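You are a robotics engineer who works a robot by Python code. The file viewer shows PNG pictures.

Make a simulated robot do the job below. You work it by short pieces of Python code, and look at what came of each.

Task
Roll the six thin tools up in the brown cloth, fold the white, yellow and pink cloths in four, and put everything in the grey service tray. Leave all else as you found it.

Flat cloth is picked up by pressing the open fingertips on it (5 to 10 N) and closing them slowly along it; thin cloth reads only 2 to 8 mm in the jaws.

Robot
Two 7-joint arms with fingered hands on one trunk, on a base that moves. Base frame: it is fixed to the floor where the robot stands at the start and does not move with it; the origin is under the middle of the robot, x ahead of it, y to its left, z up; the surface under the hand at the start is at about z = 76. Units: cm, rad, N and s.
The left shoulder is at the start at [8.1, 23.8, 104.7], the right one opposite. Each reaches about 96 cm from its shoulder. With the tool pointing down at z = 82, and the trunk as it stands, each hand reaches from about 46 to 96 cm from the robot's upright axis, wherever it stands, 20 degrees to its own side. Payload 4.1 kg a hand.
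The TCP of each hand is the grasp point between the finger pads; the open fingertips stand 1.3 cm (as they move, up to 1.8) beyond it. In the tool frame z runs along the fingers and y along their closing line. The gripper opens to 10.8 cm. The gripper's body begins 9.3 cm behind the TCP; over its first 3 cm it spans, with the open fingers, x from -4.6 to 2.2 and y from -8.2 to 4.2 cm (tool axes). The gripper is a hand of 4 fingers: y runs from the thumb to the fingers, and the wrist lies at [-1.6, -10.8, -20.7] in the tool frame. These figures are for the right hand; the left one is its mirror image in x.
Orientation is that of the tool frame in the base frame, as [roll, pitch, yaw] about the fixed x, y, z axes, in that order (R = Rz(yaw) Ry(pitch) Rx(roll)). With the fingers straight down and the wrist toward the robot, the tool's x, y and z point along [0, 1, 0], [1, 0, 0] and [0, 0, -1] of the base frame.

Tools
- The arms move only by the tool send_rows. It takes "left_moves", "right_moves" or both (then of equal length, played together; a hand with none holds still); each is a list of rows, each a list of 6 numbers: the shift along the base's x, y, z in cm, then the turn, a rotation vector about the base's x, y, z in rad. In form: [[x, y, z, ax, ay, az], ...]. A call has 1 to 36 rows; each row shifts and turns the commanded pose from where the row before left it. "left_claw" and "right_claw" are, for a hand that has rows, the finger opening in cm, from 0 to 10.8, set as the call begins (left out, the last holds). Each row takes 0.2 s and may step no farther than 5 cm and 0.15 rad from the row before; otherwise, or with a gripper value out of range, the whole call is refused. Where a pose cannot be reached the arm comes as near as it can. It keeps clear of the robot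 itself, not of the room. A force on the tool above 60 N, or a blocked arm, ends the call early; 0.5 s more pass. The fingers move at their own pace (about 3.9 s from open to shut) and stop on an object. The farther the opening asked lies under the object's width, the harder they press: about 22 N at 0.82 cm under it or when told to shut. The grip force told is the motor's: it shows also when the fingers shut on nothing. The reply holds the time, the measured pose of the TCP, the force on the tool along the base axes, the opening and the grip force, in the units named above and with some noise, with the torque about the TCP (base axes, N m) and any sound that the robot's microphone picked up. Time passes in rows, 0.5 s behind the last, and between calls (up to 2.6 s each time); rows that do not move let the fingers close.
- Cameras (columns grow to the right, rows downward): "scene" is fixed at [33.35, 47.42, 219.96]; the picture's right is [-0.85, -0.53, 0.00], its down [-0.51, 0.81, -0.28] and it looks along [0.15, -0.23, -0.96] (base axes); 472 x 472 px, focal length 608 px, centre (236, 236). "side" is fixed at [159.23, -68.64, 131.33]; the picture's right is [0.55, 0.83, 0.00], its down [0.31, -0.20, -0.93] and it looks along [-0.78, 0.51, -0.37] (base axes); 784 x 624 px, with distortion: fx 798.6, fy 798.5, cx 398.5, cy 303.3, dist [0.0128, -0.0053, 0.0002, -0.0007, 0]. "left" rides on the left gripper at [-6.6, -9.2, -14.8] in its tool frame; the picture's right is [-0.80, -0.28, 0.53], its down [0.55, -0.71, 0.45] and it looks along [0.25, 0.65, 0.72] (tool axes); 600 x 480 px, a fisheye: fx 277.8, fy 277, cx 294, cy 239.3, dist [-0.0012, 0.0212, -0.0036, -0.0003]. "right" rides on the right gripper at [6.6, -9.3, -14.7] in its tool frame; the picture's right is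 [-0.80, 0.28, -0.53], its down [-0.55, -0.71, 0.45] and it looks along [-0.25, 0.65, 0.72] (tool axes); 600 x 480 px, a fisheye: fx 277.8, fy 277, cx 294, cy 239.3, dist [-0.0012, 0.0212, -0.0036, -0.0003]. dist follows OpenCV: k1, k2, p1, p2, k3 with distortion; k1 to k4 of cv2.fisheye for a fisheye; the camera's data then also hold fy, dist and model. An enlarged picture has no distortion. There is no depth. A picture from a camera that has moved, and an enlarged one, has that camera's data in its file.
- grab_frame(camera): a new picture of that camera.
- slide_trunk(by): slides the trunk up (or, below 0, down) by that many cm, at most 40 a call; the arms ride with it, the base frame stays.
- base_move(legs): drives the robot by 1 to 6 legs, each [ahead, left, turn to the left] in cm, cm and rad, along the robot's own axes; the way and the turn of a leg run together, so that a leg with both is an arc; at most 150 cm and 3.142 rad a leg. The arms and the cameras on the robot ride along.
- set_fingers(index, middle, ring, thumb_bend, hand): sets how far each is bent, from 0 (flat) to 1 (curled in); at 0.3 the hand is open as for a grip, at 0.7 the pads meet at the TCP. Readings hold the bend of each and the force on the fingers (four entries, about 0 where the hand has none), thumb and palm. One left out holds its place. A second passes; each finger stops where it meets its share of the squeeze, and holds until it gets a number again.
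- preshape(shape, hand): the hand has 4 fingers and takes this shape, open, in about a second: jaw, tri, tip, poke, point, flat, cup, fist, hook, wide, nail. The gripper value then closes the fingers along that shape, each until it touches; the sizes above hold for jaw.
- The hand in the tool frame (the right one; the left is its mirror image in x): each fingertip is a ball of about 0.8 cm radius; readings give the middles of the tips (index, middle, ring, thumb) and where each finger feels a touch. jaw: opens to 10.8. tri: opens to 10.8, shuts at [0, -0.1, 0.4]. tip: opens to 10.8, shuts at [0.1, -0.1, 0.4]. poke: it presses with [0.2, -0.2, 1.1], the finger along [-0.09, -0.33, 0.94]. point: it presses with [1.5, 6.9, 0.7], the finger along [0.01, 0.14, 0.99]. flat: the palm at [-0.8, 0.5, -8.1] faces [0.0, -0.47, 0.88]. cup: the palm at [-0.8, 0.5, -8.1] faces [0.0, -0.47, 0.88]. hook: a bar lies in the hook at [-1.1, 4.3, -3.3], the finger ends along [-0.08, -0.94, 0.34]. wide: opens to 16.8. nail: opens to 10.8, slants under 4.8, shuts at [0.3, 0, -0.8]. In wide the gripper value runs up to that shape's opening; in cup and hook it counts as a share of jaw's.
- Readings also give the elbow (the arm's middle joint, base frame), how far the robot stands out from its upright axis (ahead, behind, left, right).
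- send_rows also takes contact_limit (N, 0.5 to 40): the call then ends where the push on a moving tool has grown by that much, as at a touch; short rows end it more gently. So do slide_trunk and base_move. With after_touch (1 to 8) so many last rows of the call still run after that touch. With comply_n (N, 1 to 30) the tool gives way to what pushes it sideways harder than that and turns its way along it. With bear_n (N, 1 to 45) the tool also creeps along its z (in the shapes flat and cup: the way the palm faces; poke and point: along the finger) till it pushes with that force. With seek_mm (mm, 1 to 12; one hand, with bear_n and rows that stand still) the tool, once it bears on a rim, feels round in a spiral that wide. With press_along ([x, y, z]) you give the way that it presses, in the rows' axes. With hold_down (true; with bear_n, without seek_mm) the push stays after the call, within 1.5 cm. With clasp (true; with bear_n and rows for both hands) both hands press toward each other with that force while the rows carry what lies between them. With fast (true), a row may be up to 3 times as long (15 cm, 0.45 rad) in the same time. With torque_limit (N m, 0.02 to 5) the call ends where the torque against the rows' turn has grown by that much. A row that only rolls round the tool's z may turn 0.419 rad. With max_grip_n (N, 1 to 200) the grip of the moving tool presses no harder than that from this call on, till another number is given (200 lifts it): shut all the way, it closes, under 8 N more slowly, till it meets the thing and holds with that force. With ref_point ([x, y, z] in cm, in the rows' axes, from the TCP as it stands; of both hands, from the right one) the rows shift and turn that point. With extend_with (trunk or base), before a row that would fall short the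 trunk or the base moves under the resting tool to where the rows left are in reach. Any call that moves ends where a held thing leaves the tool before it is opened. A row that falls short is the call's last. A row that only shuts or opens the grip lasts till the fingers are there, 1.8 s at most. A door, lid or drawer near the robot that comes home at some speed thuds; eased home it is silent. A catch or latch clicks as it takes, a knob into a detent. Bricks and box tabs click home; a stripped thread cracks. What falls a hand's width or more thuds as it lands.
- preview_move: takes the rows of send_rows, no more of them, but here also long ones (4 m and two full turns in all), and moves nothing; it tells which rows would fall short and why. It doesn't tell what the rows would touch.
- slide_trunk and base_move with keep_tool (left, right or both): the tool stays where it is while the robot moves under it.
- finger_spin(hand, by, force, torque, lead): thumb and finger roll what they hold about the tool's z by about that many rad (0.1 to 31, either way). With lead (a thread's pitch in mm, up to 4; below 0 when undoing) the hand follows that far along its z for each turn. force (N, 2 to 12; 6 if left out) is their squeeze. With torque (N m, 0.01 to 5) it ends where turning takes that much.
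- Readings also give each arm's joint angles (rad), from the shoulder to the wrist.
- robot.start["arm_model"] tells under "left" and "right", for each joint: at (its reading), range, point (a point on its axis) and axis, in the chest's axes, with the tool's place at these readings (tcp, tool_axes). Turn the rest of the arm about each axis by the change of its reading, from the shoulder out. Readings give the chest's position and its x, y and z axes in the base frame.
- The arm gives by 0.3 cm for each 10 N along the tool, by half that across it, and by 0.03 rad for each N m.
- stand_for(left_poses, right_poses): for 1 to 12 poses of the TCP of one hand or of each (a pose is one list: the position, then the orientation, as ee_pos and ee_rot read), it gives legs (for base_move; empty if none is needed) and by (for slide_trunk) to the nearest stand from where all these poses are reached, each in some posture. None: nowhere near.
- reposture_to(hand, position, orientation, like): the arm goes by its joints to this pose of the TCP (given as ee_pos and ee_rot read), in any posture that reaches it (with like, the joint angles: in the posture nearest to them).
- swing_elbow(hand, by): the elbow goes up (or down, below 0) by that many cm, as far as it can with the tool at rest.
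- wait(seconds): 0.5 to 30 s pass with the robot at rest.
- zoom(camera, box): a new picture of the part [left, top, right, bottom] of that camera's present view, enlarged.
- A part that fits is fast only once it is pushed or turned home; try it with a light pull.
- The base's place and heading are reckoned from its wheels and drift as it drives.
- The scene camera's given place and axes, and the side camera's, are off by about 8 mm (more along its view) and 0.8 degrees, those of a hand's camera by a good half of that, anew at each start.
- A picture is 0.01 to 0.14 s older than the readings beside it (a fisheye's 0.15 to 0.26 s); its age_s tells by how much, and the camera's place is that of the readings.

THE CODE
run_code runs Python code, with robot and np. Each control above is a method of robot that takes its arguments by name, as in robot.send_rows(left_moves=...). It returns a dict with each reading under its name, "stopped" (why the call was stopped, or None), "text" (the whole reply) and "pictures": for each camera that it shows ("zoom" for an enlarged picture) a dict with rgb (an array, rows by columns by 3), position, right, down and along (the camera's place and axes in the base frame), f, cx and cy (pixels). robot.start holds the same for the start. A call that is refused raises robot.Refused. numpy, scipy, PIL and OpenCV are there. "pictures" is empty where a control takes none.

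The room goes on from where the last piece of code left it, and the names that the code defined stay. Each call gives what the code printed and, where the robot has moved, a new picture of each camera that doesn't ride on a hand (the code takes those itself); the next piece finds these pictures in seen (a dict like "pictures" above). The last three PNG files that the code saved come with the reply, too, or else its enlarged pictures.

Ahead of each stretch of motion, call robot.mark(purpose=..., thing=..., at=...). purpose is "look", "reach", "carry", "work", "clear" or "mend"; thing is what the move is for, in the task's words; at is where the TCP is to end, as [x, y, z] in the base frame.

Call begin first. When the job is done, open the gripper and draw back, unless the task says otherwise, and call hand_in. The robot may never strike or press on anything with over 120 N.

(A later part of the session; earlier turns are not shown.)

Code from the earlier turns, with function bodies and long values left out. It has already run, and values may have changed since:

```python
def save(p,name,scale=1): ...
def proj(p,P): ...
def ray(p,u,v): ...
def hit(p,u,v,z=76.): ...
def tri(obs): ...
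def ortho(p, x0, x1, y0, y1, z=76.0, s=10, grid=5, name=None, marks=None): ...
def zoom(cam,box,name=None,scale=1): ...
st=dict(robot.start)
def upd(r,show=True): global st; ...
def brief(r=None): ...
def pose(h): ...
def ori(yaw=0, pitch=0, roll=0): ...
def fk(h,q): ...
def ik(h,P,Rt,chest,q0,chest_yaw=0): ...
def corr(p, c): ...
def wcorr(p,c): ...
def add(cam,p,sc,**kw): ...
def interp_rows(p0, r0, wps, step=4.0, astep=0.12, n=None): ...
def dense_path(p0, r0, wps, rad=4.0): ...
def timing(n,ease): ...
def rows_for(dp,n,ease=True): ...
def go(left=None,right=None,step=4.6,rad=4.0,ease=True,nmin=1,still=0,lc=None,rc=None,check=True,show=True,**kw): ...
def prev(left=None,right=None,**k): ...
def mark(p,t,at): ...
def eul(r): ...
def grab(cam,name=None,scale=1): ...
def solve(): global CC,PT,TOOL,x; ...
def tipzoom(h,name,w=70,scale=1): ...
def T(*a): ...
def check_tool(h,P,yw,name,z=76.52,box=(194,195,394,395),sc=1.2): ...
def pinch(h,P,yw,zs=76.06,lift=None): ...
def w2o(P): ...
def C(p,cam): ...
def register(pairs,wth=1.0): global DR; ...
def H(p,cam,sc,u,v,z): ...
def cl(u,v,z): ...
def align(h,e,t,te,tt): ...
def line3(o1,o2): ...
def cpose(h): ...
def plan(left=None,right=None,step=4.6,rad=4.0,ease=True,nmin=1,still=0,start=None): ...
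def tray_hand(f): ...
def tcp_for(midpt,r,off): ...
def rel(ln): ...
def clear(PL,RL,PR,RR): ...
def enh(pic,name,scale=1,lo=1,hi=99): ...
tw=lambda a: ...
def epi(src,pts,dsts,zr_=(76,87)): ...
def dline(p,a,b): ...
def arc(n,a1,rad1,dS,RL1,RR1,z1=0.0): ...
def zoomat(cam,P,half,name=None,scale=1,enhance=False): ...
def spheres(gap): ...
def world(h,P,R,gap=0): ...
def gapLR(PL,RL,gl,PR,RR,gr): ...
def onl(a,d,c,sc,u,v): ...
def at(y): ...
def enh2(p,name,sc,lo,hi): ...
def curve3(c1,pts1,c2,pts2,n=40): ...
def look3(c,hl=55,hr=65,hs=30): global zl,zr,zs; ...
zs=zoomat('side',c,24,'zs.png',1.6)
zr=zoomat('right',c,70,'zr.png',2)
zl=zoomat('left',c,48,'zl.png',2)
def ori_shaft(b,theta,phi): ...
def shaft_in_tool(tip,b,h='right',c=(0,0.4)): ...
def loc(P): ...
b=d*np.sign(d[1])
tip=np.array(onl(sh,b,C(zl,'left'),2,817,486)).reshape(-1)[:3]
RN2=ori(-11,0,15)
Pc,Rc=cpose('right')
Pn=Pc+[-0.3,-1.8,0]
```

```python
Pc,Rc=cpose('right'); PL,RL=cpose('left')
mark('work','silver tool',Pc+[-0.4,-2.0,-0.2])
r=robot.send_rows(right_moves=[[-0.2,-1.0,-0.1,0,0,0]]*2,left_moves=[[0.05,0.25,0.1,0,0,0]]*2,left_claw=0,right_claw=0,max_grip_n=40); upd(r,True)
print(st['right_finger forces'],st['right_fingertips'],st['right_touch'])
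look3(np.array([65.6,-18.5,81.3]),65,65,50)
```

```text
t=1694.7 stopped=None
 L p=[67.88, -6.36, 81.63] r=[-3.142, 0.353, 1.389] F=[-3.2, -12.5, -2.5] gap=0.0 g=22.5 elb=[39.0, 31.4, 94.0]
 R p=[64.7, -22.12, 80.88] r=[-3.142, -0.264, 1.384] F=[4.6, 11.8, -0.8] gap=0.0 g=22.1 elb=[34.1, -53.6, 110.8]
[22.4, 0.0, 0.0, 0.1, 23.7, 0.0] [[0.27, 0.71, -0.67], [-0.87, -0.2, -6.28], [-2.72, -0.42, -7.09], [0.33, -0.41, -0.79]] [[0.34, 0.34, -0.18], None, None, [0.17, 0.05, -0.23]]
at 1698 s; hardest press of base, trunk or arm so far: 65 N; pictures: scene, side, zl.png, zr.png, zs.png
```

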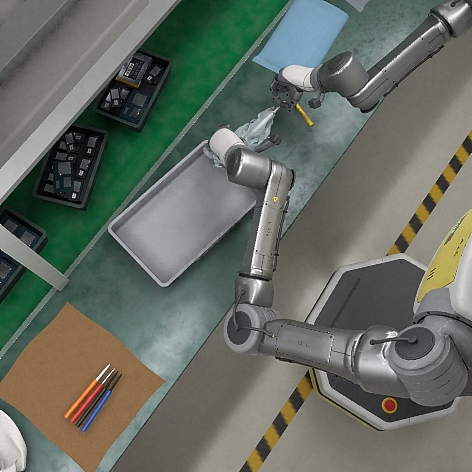

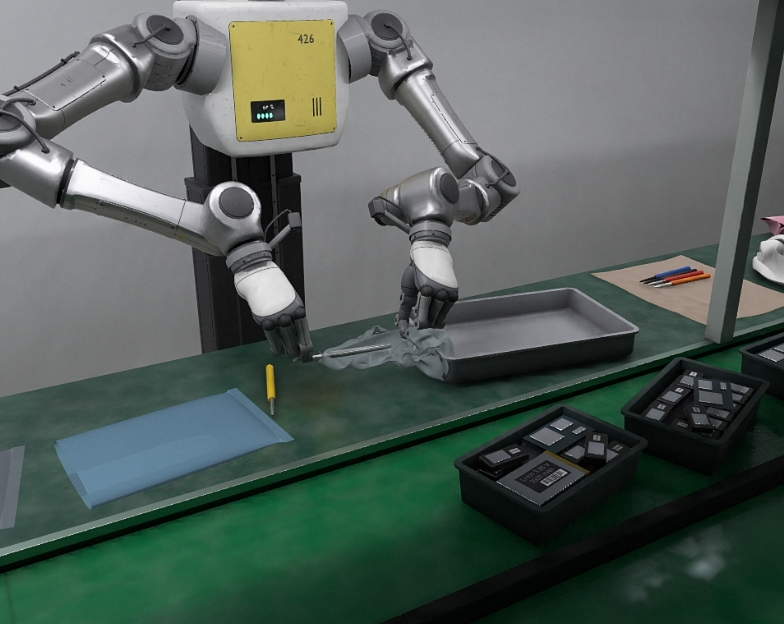

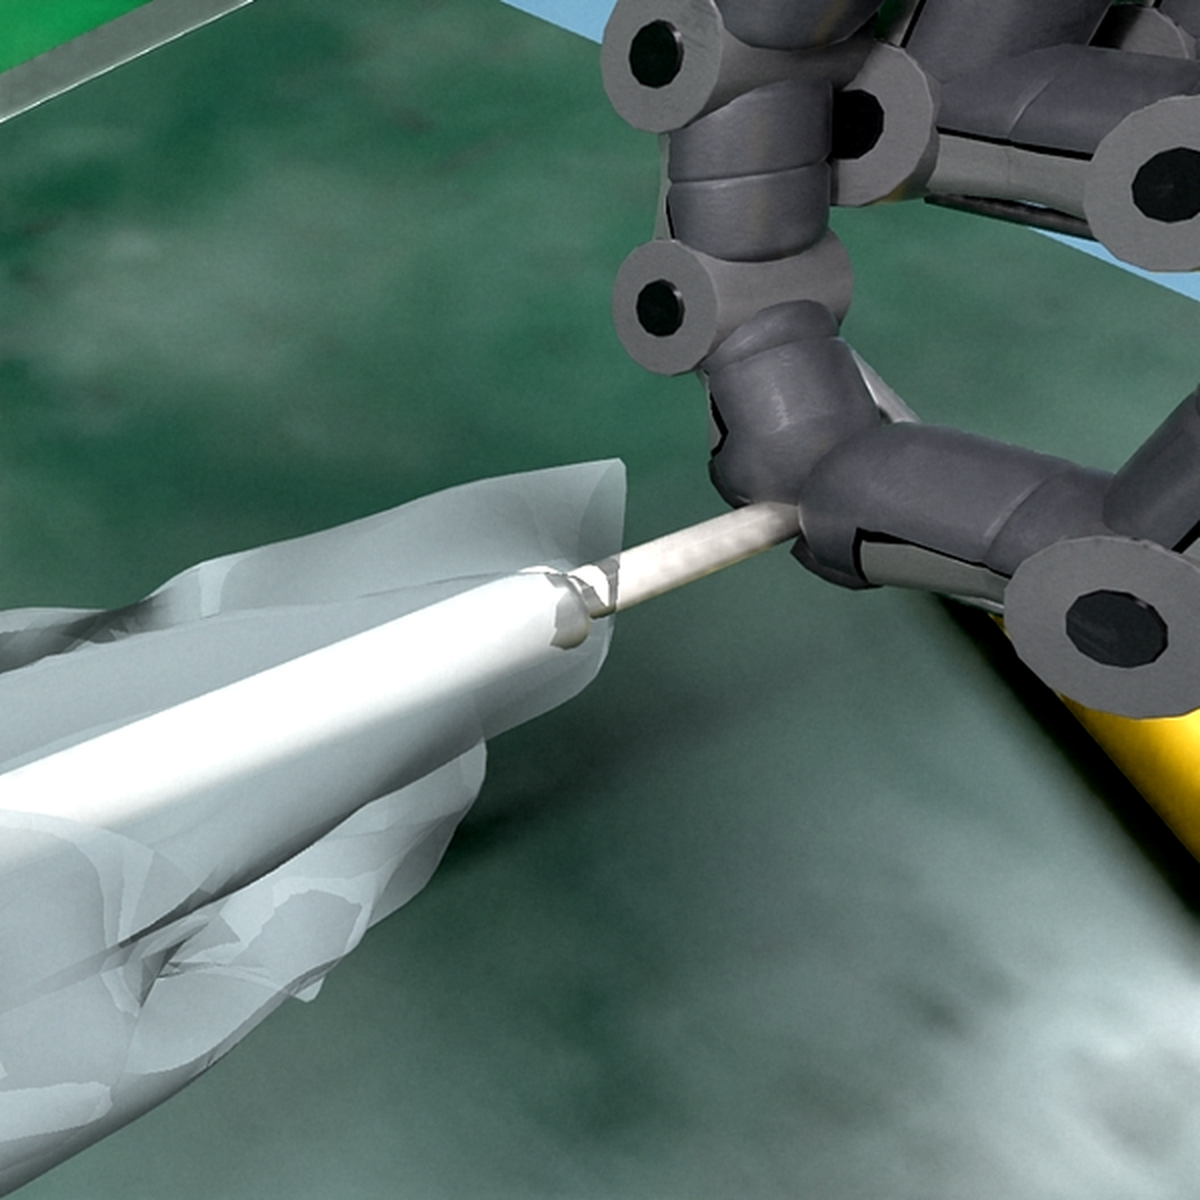

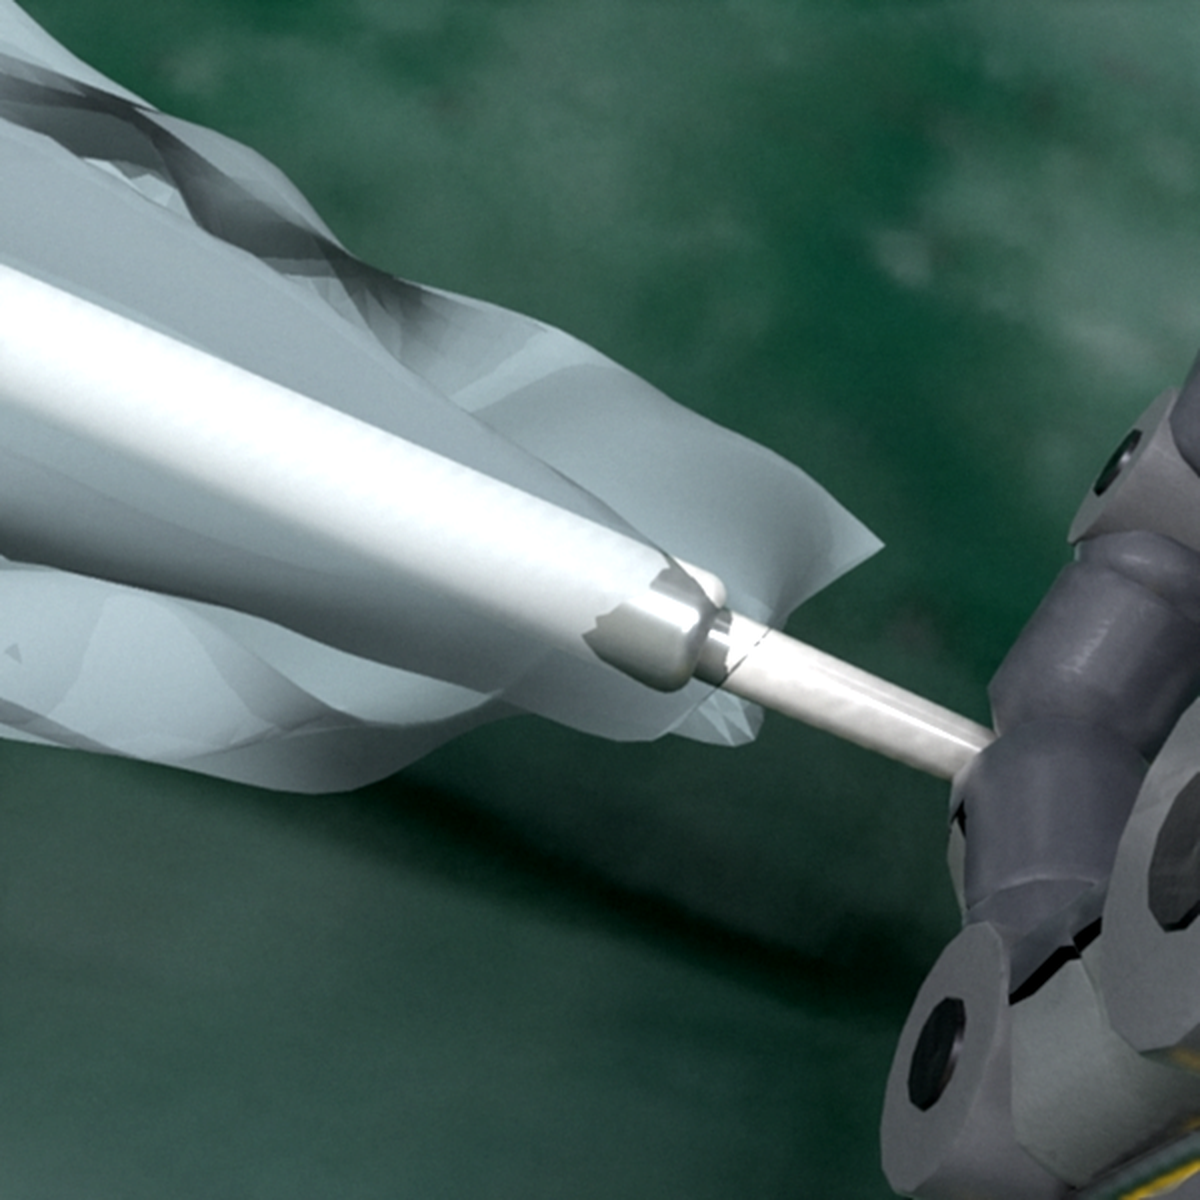

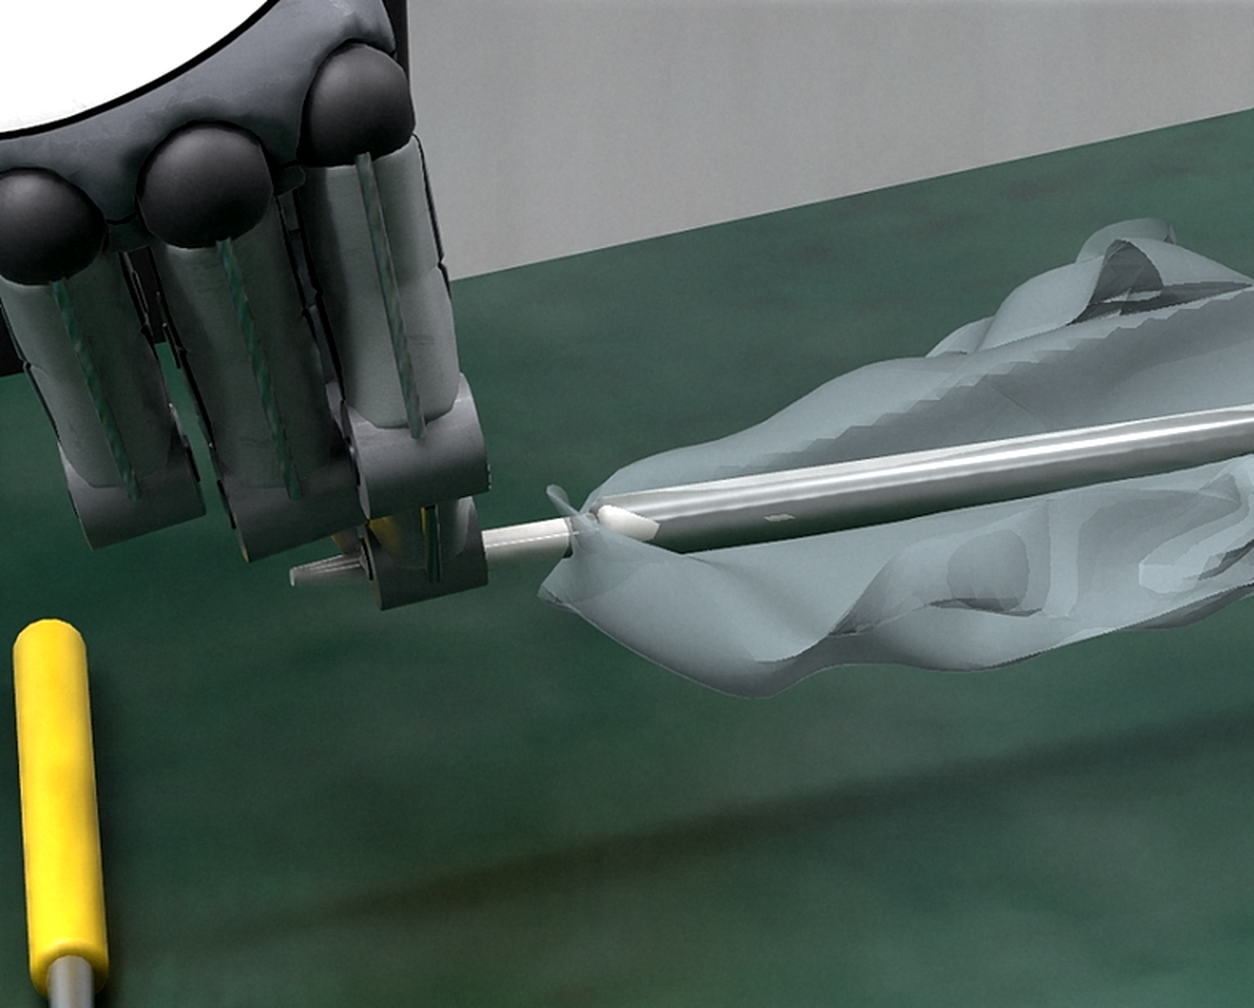

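```python
r=robot.send_rows(right_moves=[[-0.12,-0.6,-0.05,0,0,0]]*2); upd(r,True)
print(st['right_finger forces'],st['right_fingertips'],st['right_touch'])
look3(np.array([65.3,-20,81.2]),50,50,50)
```

```text
t=1701.1 stopped=None
 L p=[68.04, -5.92, 81.69] r=[-3.142, 0.352, 1.393] F=[-1.0, -1.8, -0.4] gap=0.0 g=21.3 elb=[39.0, 31.7, 94.1]
 R p=[64.46, -23.87, 80.67] r=[-3.14, -0.258, 1.378] F=[2.2, -1.3, -0.7] gap=0.0 g=22.3 elb=[33.3, -54.4, 111.6]
[0.0, 0.1, 0.0, 0.0, 0.1, 0.0] [[0.41, 0.56, -0.78], [-0.87, -0.2, -6.28], [-2.72, -0.42, -7.09], [0.26, -0.26, -0.91]] [[0.34, 0.34, -0.18], None, None, [0.17, 0.05, -0.23]]
at 1704 s; hardest press of base, trunk or arm so far: 65 N; pictures: scene, side, zl.png, zr.png, zs.png
```

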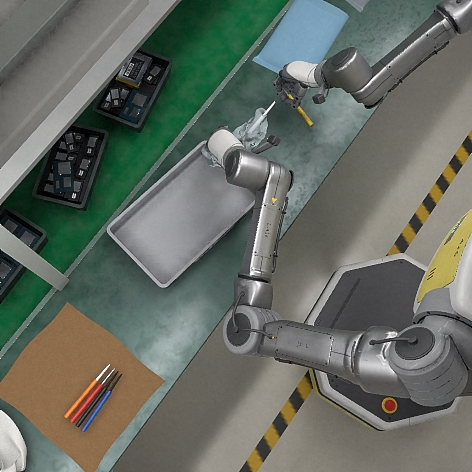

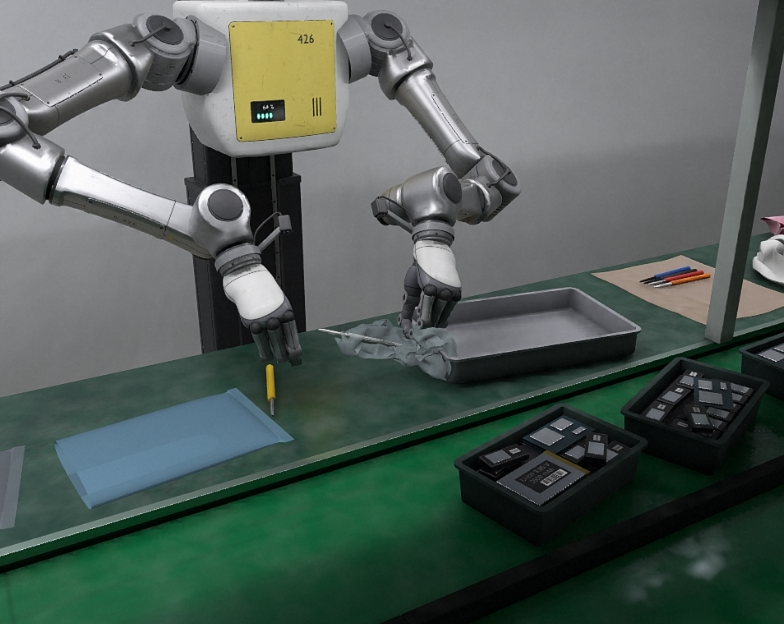

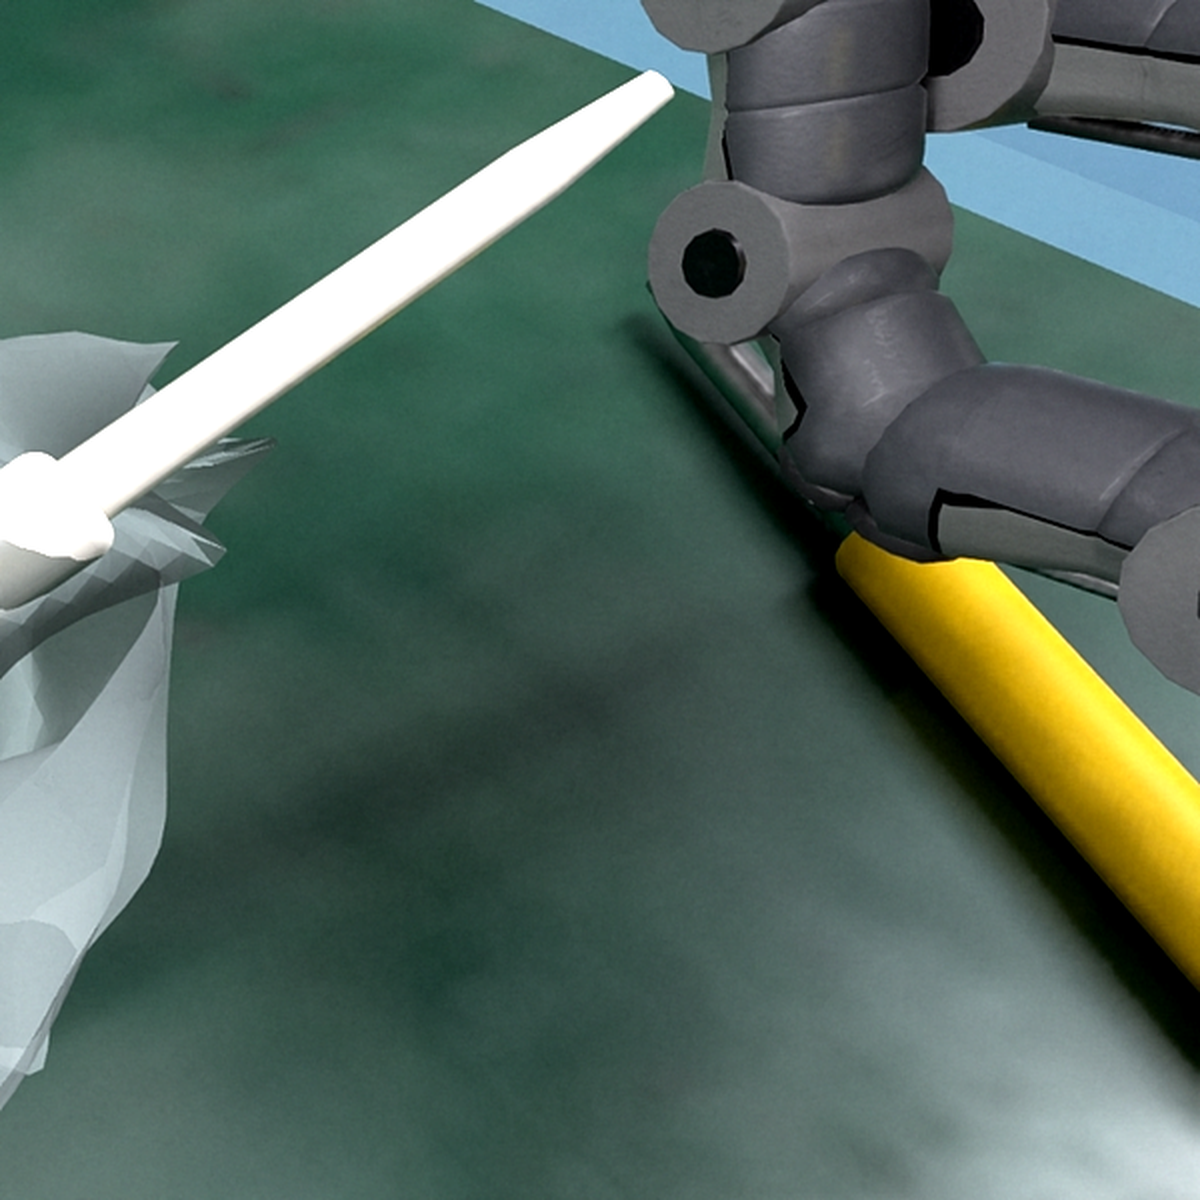

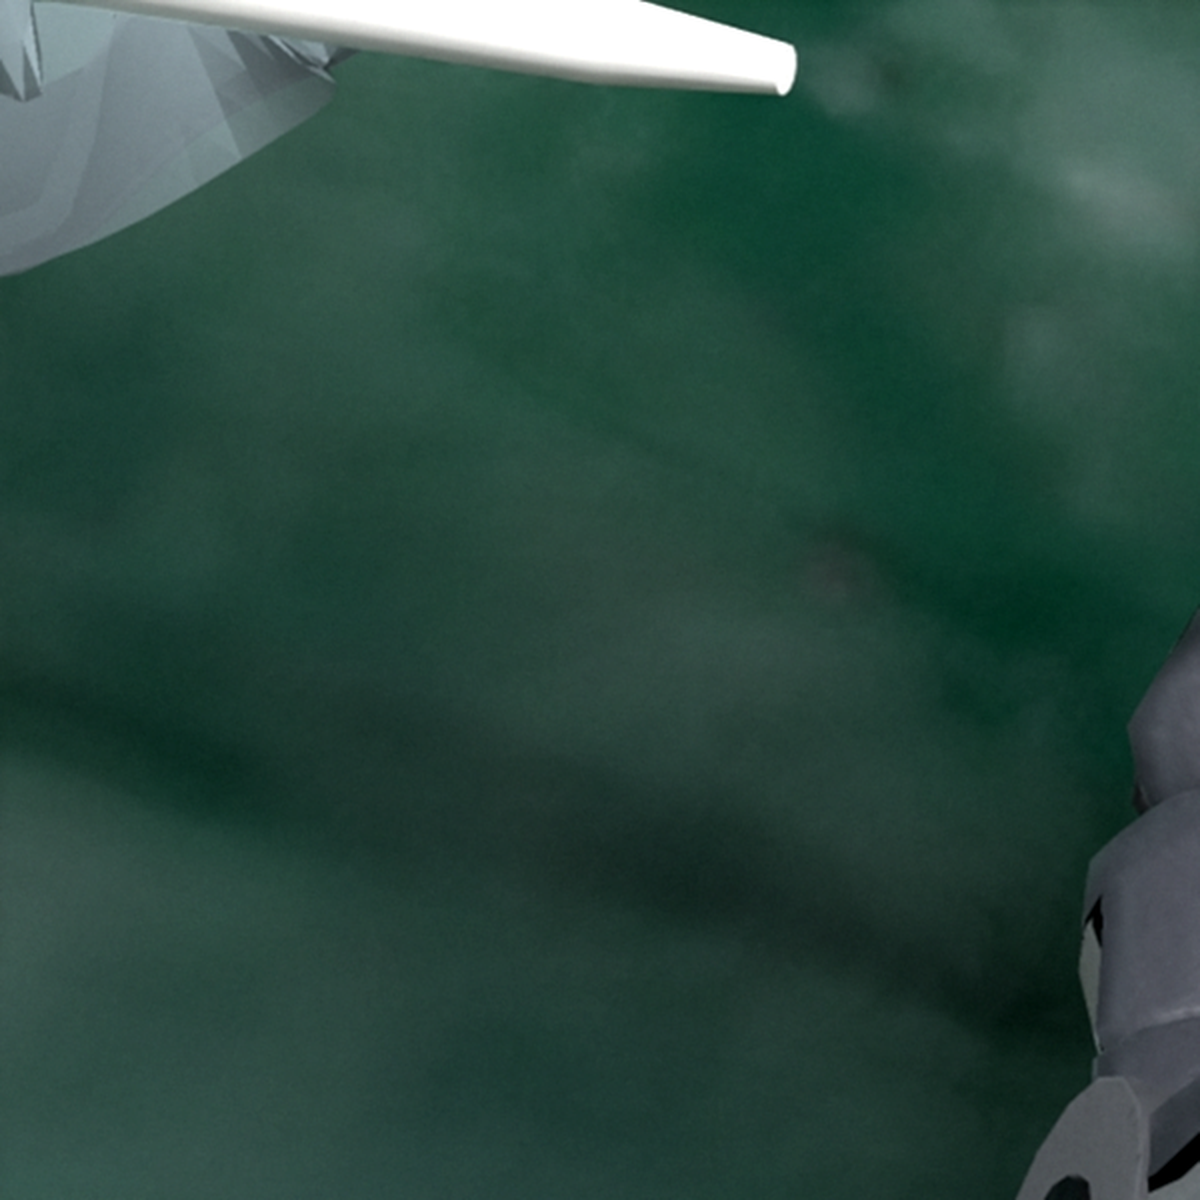

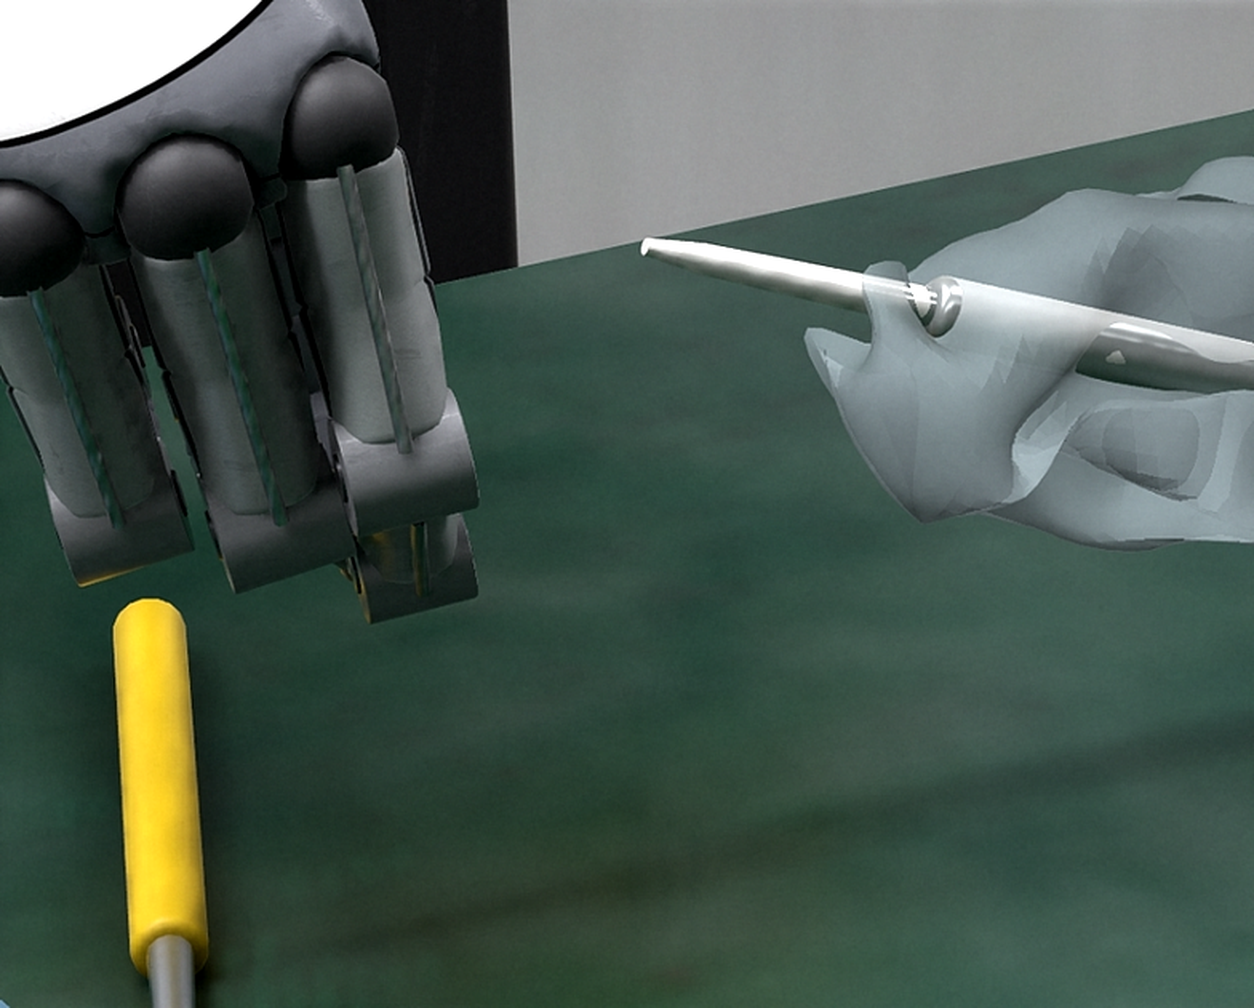

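```python
tip,r1=T(('left',zl,2,662,82),('right',zr,2,788,68),('side',zs,1.6,646,246))
sh,r2=T(('left',zl,2,75,495),('side',zs,1.6,935,305))
b=(sh-tip)/np.linalg.norm(sh-tip); print(tip,r1,sh,r2,b)
look3(sh+b*2.5,70,70,38)
```

```text
[ 66.02 -20.13  85.86] [0.59 0.51 0.2 ] [ 66.97 -15.99  84.15] [0.05 0.05] [ 0.20747403  0.90414998 -0.37345325]
at 1709 s; hardest press of base, trunk or arm so far: 65 N; pictures: zl.png, zr.png, zs.png
```

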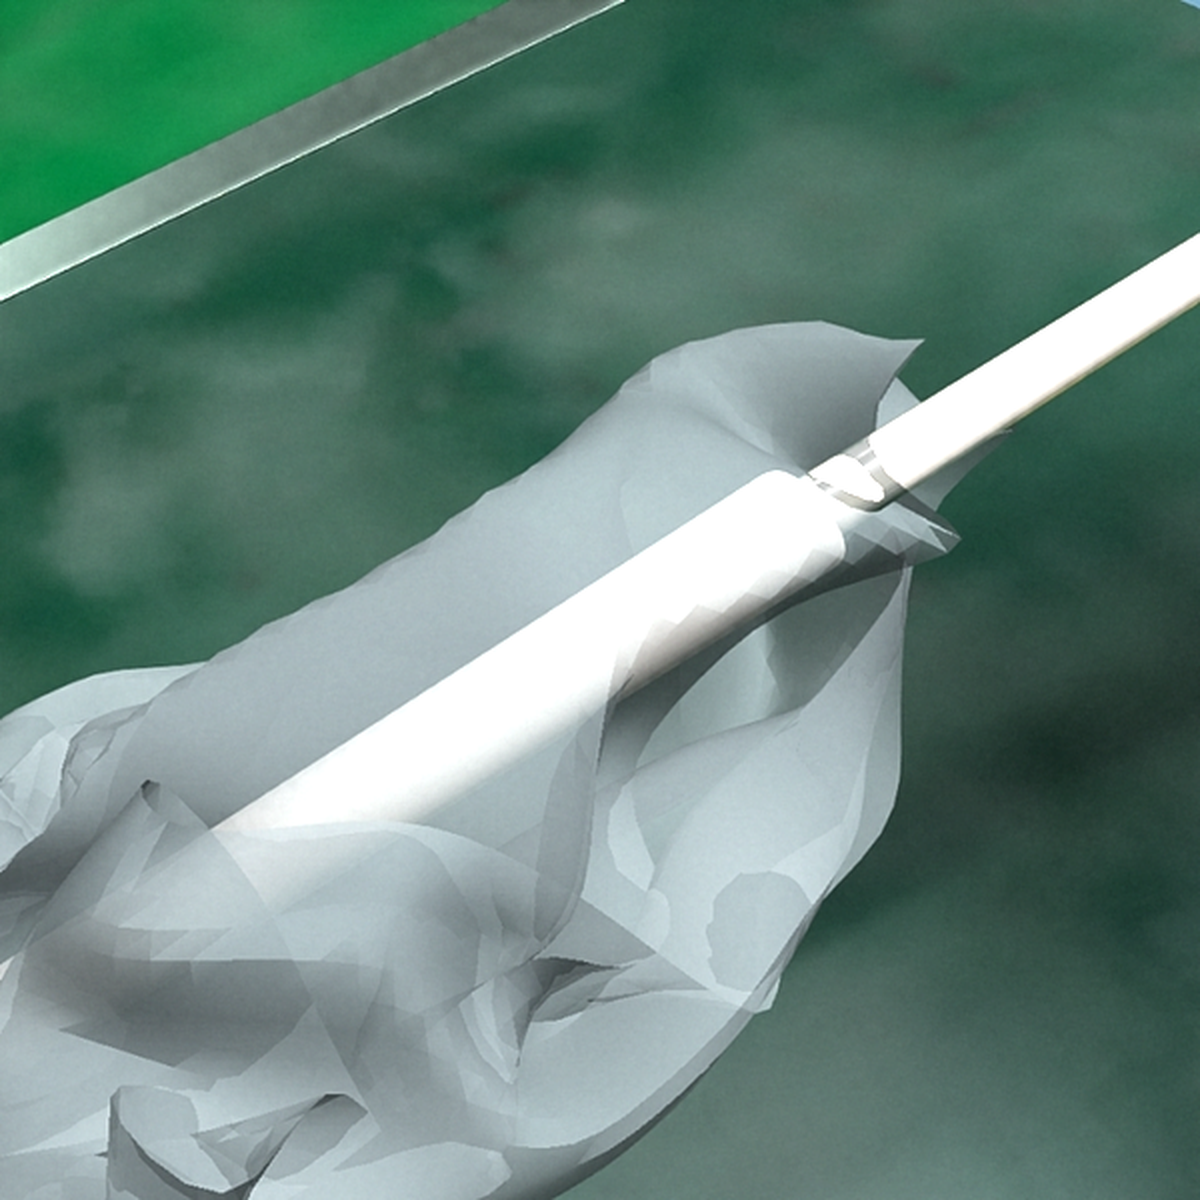

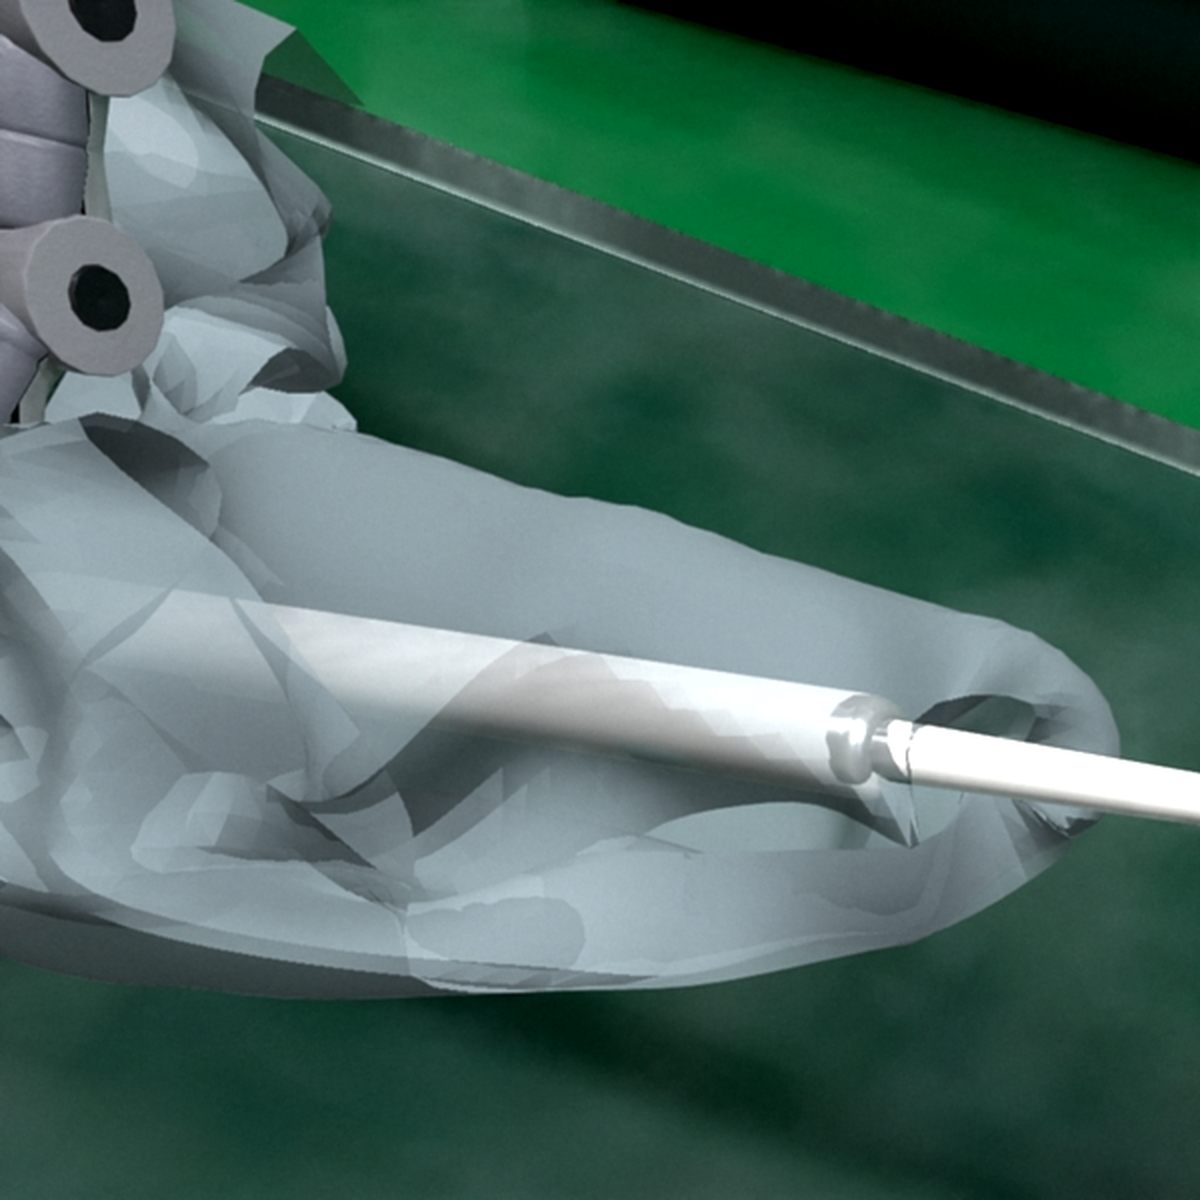

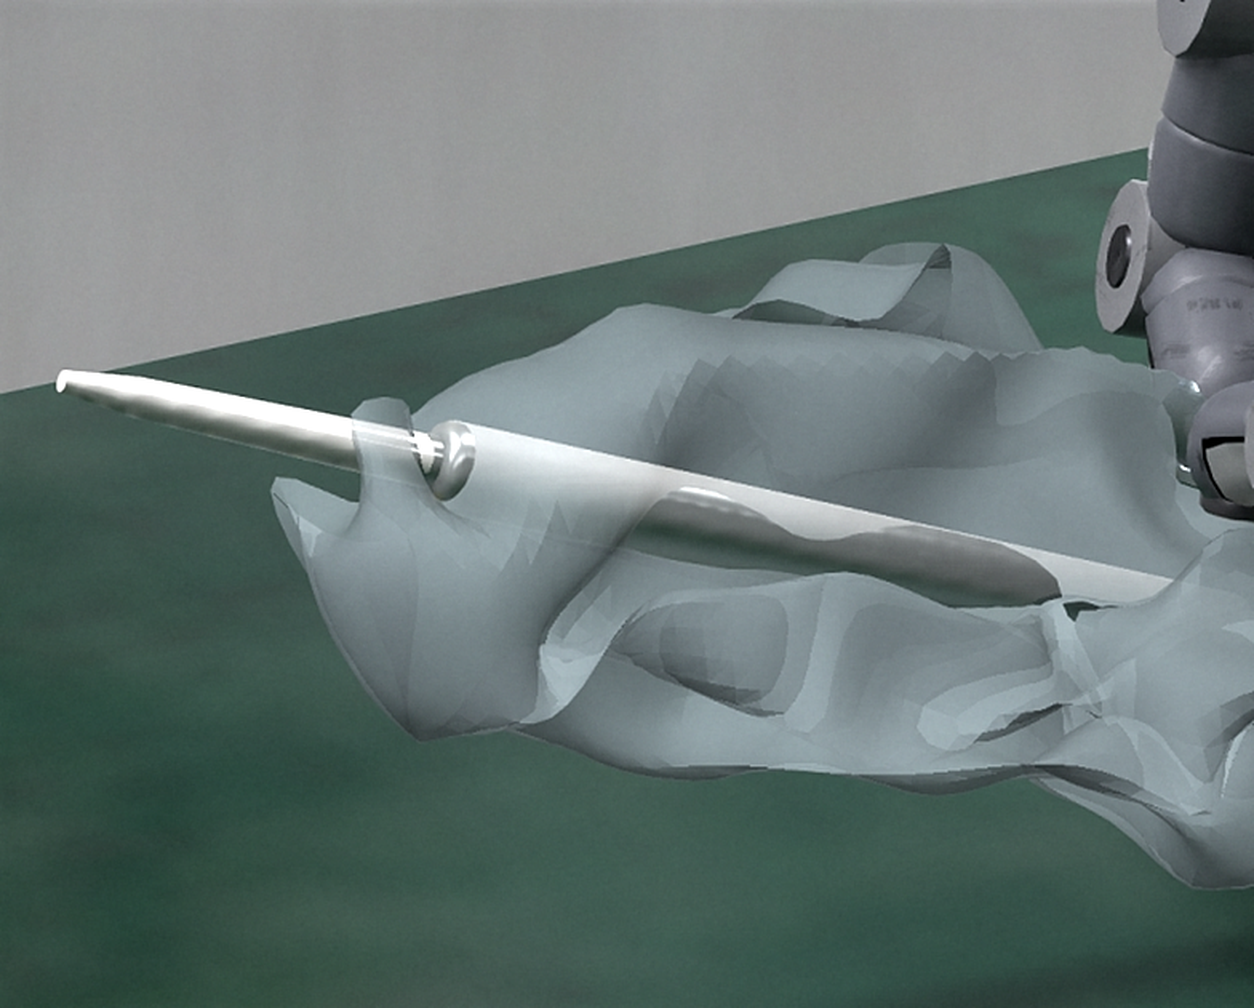

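```python
look3(np.array([66.5,-17.5,84.8]),70,80,45)
```

```text
at 1714 s; hardest press of base, trunk or arm so far: 65 N; pictures: zl.png, zr.png, zs.png
```

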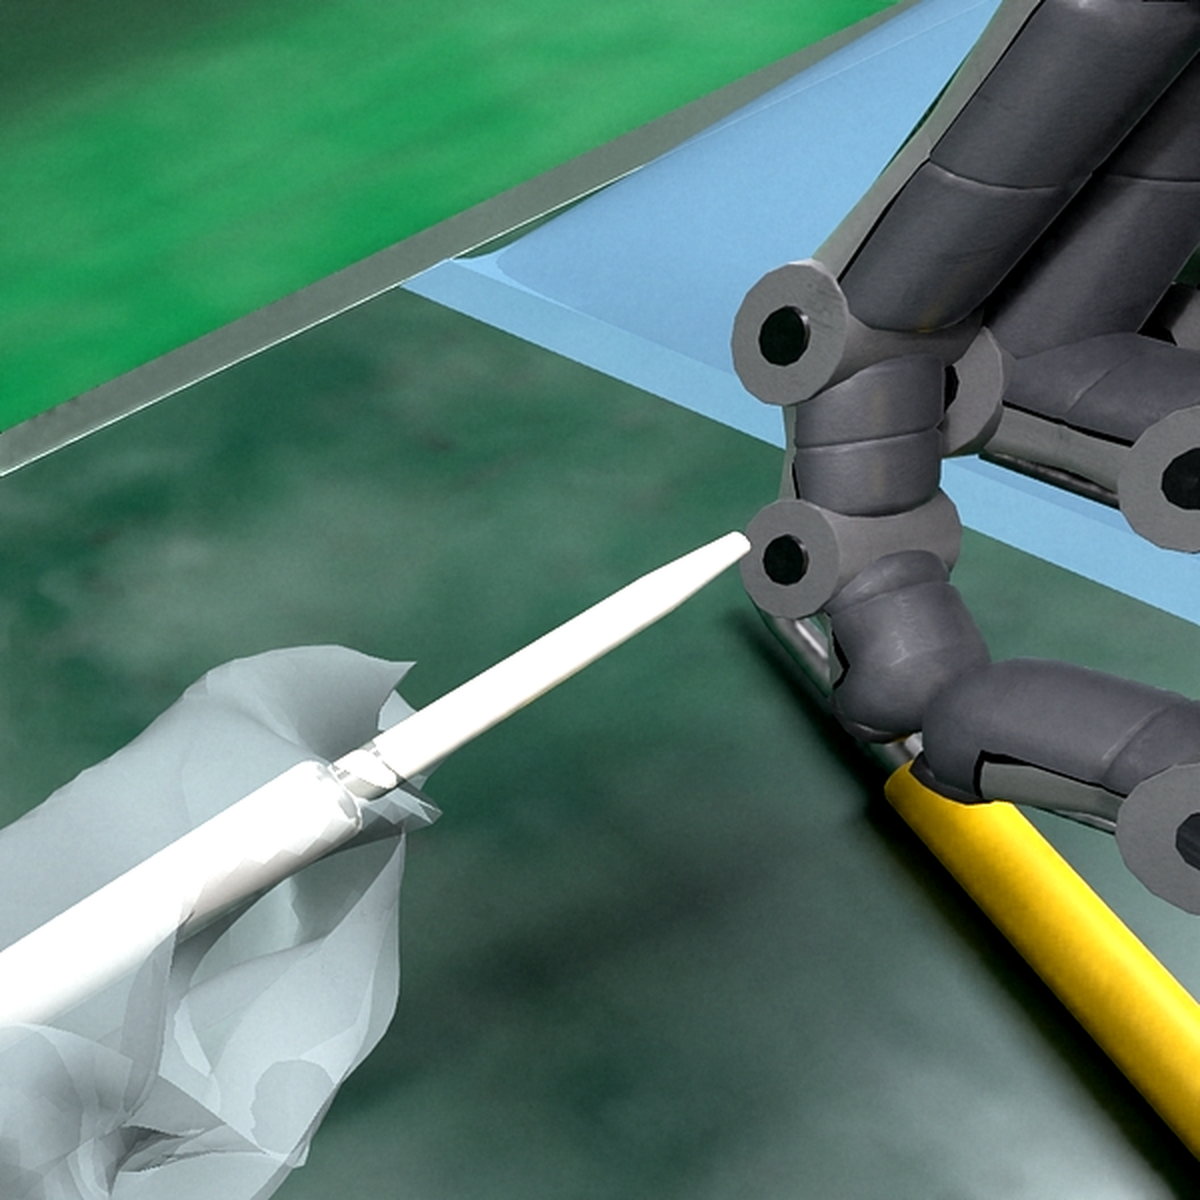

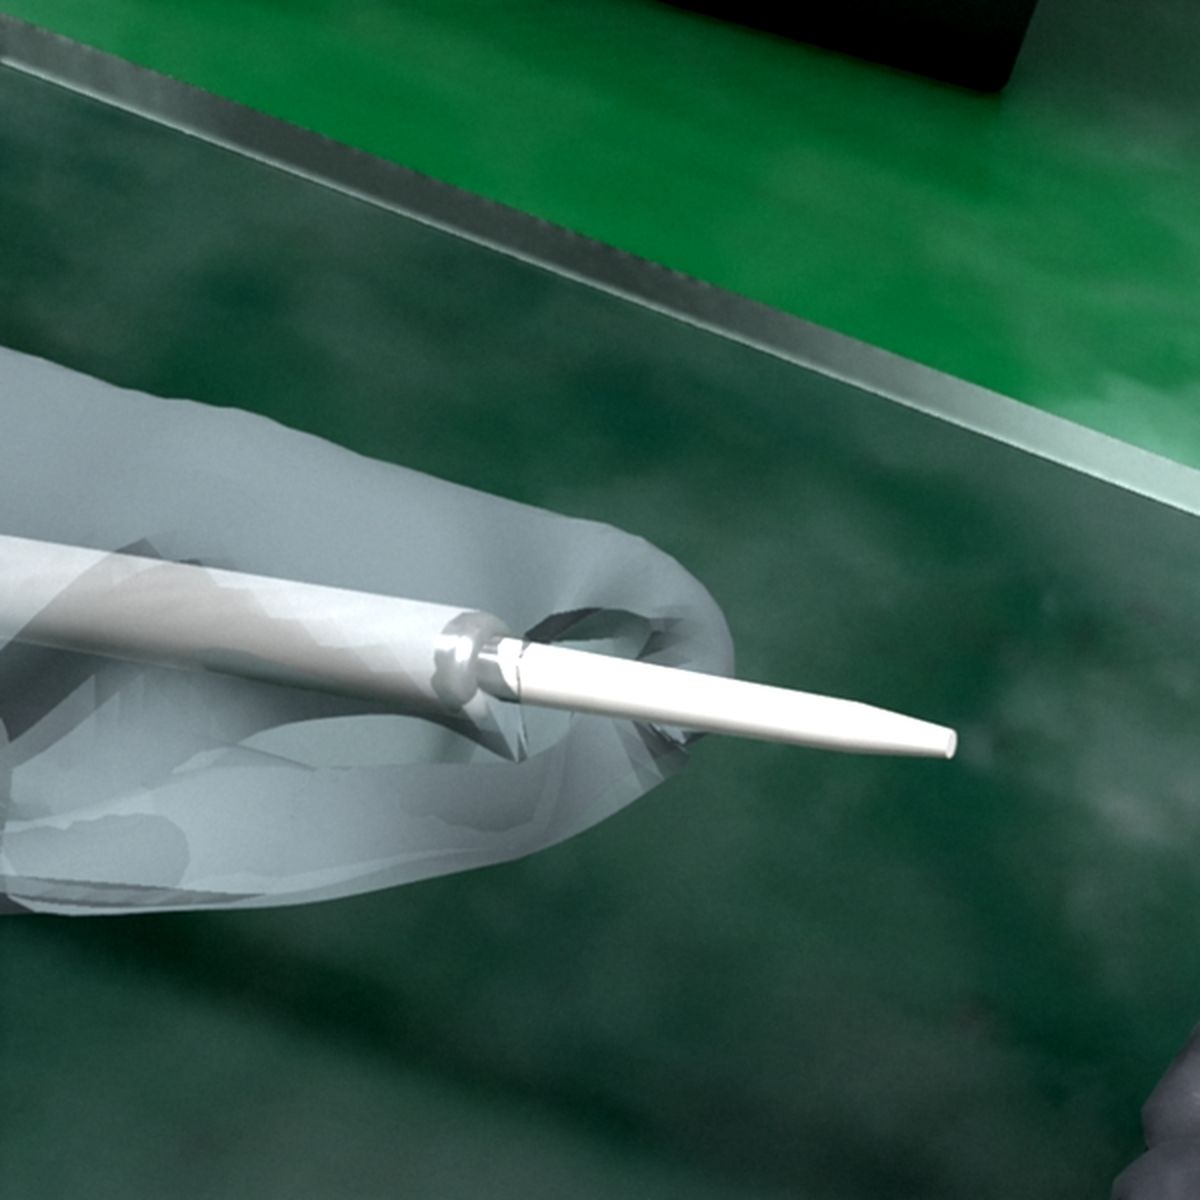

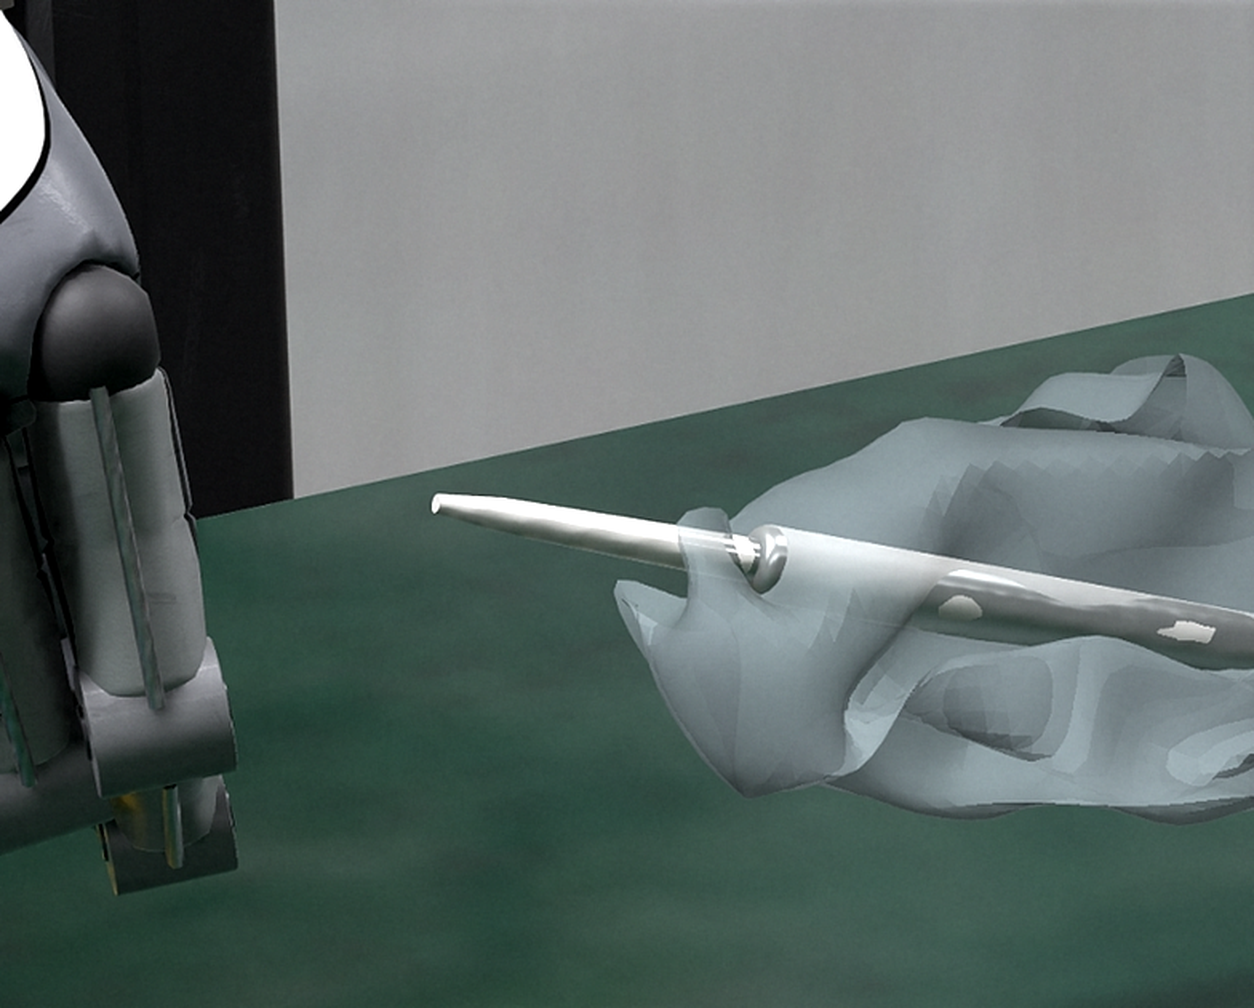

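```python
tip,r1=T(('left',zl,2,742,540),('right',zr,2,951,743),('side',zs,1.6,437,503))
sh,r2=T(('left',zl,2,340,785),('right',zr,2,487,665),('side',zs,1.6,760,558))
b=(sh-tip)/np.linalg.norm(sh-tip); print(tip,r1,sh,r2,b, 'rear',sh+b*10.45)
e=np.cross(b,[0,0,1.]); e/=np.linalg.norm(e); u=np.cross(e,b)
for nm,args in [('S',(('left',zl,2,415,662),('right',zr,2,690,620),('side',zs,1.6,690,510))),('A',(('left',zl,2,441,812),('right',zr,2,523,760))),('S2',(('left',zl,2,450,750),('right',zr,2,692,745),('side',zs,1.6,618,583)))]:
    P,r=T(*args); print(nm,P,r,loc(P))
from PIL import Image
im=Image.fromarray(robot.start['pictures']['side']['rgb'].astype(np.uint8)).crop((230,270,520,440)).resize((1160,680),Image.LANCZOS); im.save('s0.png')
im=Image.fromarray(robot.start['pictures']['scene']['rgb'].astype(np.uint8)).crop((150,60,330,240)).resize((900,900),Image.LANCZOS); im.save('s1.png')
```

```text
[ 65.89 -20.04  85.31] [0.15 0.05 0.12] [ 66.56 -15.79  83.77] [0.17 0.08 0.13] [ 0.14661498  0.93002042 -0.33699564] rear [68.09212659 -6.07128658 80.24839561]
S [ 66.99 -17.17  84.73] [0.06 0.25 0.26] [[-1.54  0.64  0.47]]
A [ 65.58 -16.41  83.83] [0.07 0.07] [[-0.74 -0.87 -0.2 ]]
S2 [ 66.38 -17.59  83.6 ] [0.16 0.11 0.11] [[-1.64  0.1  -0.77]]
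at 1714 s; hardest press of base, trunk or arm so far: 65 N; pictures: s0.png, s1.png
```

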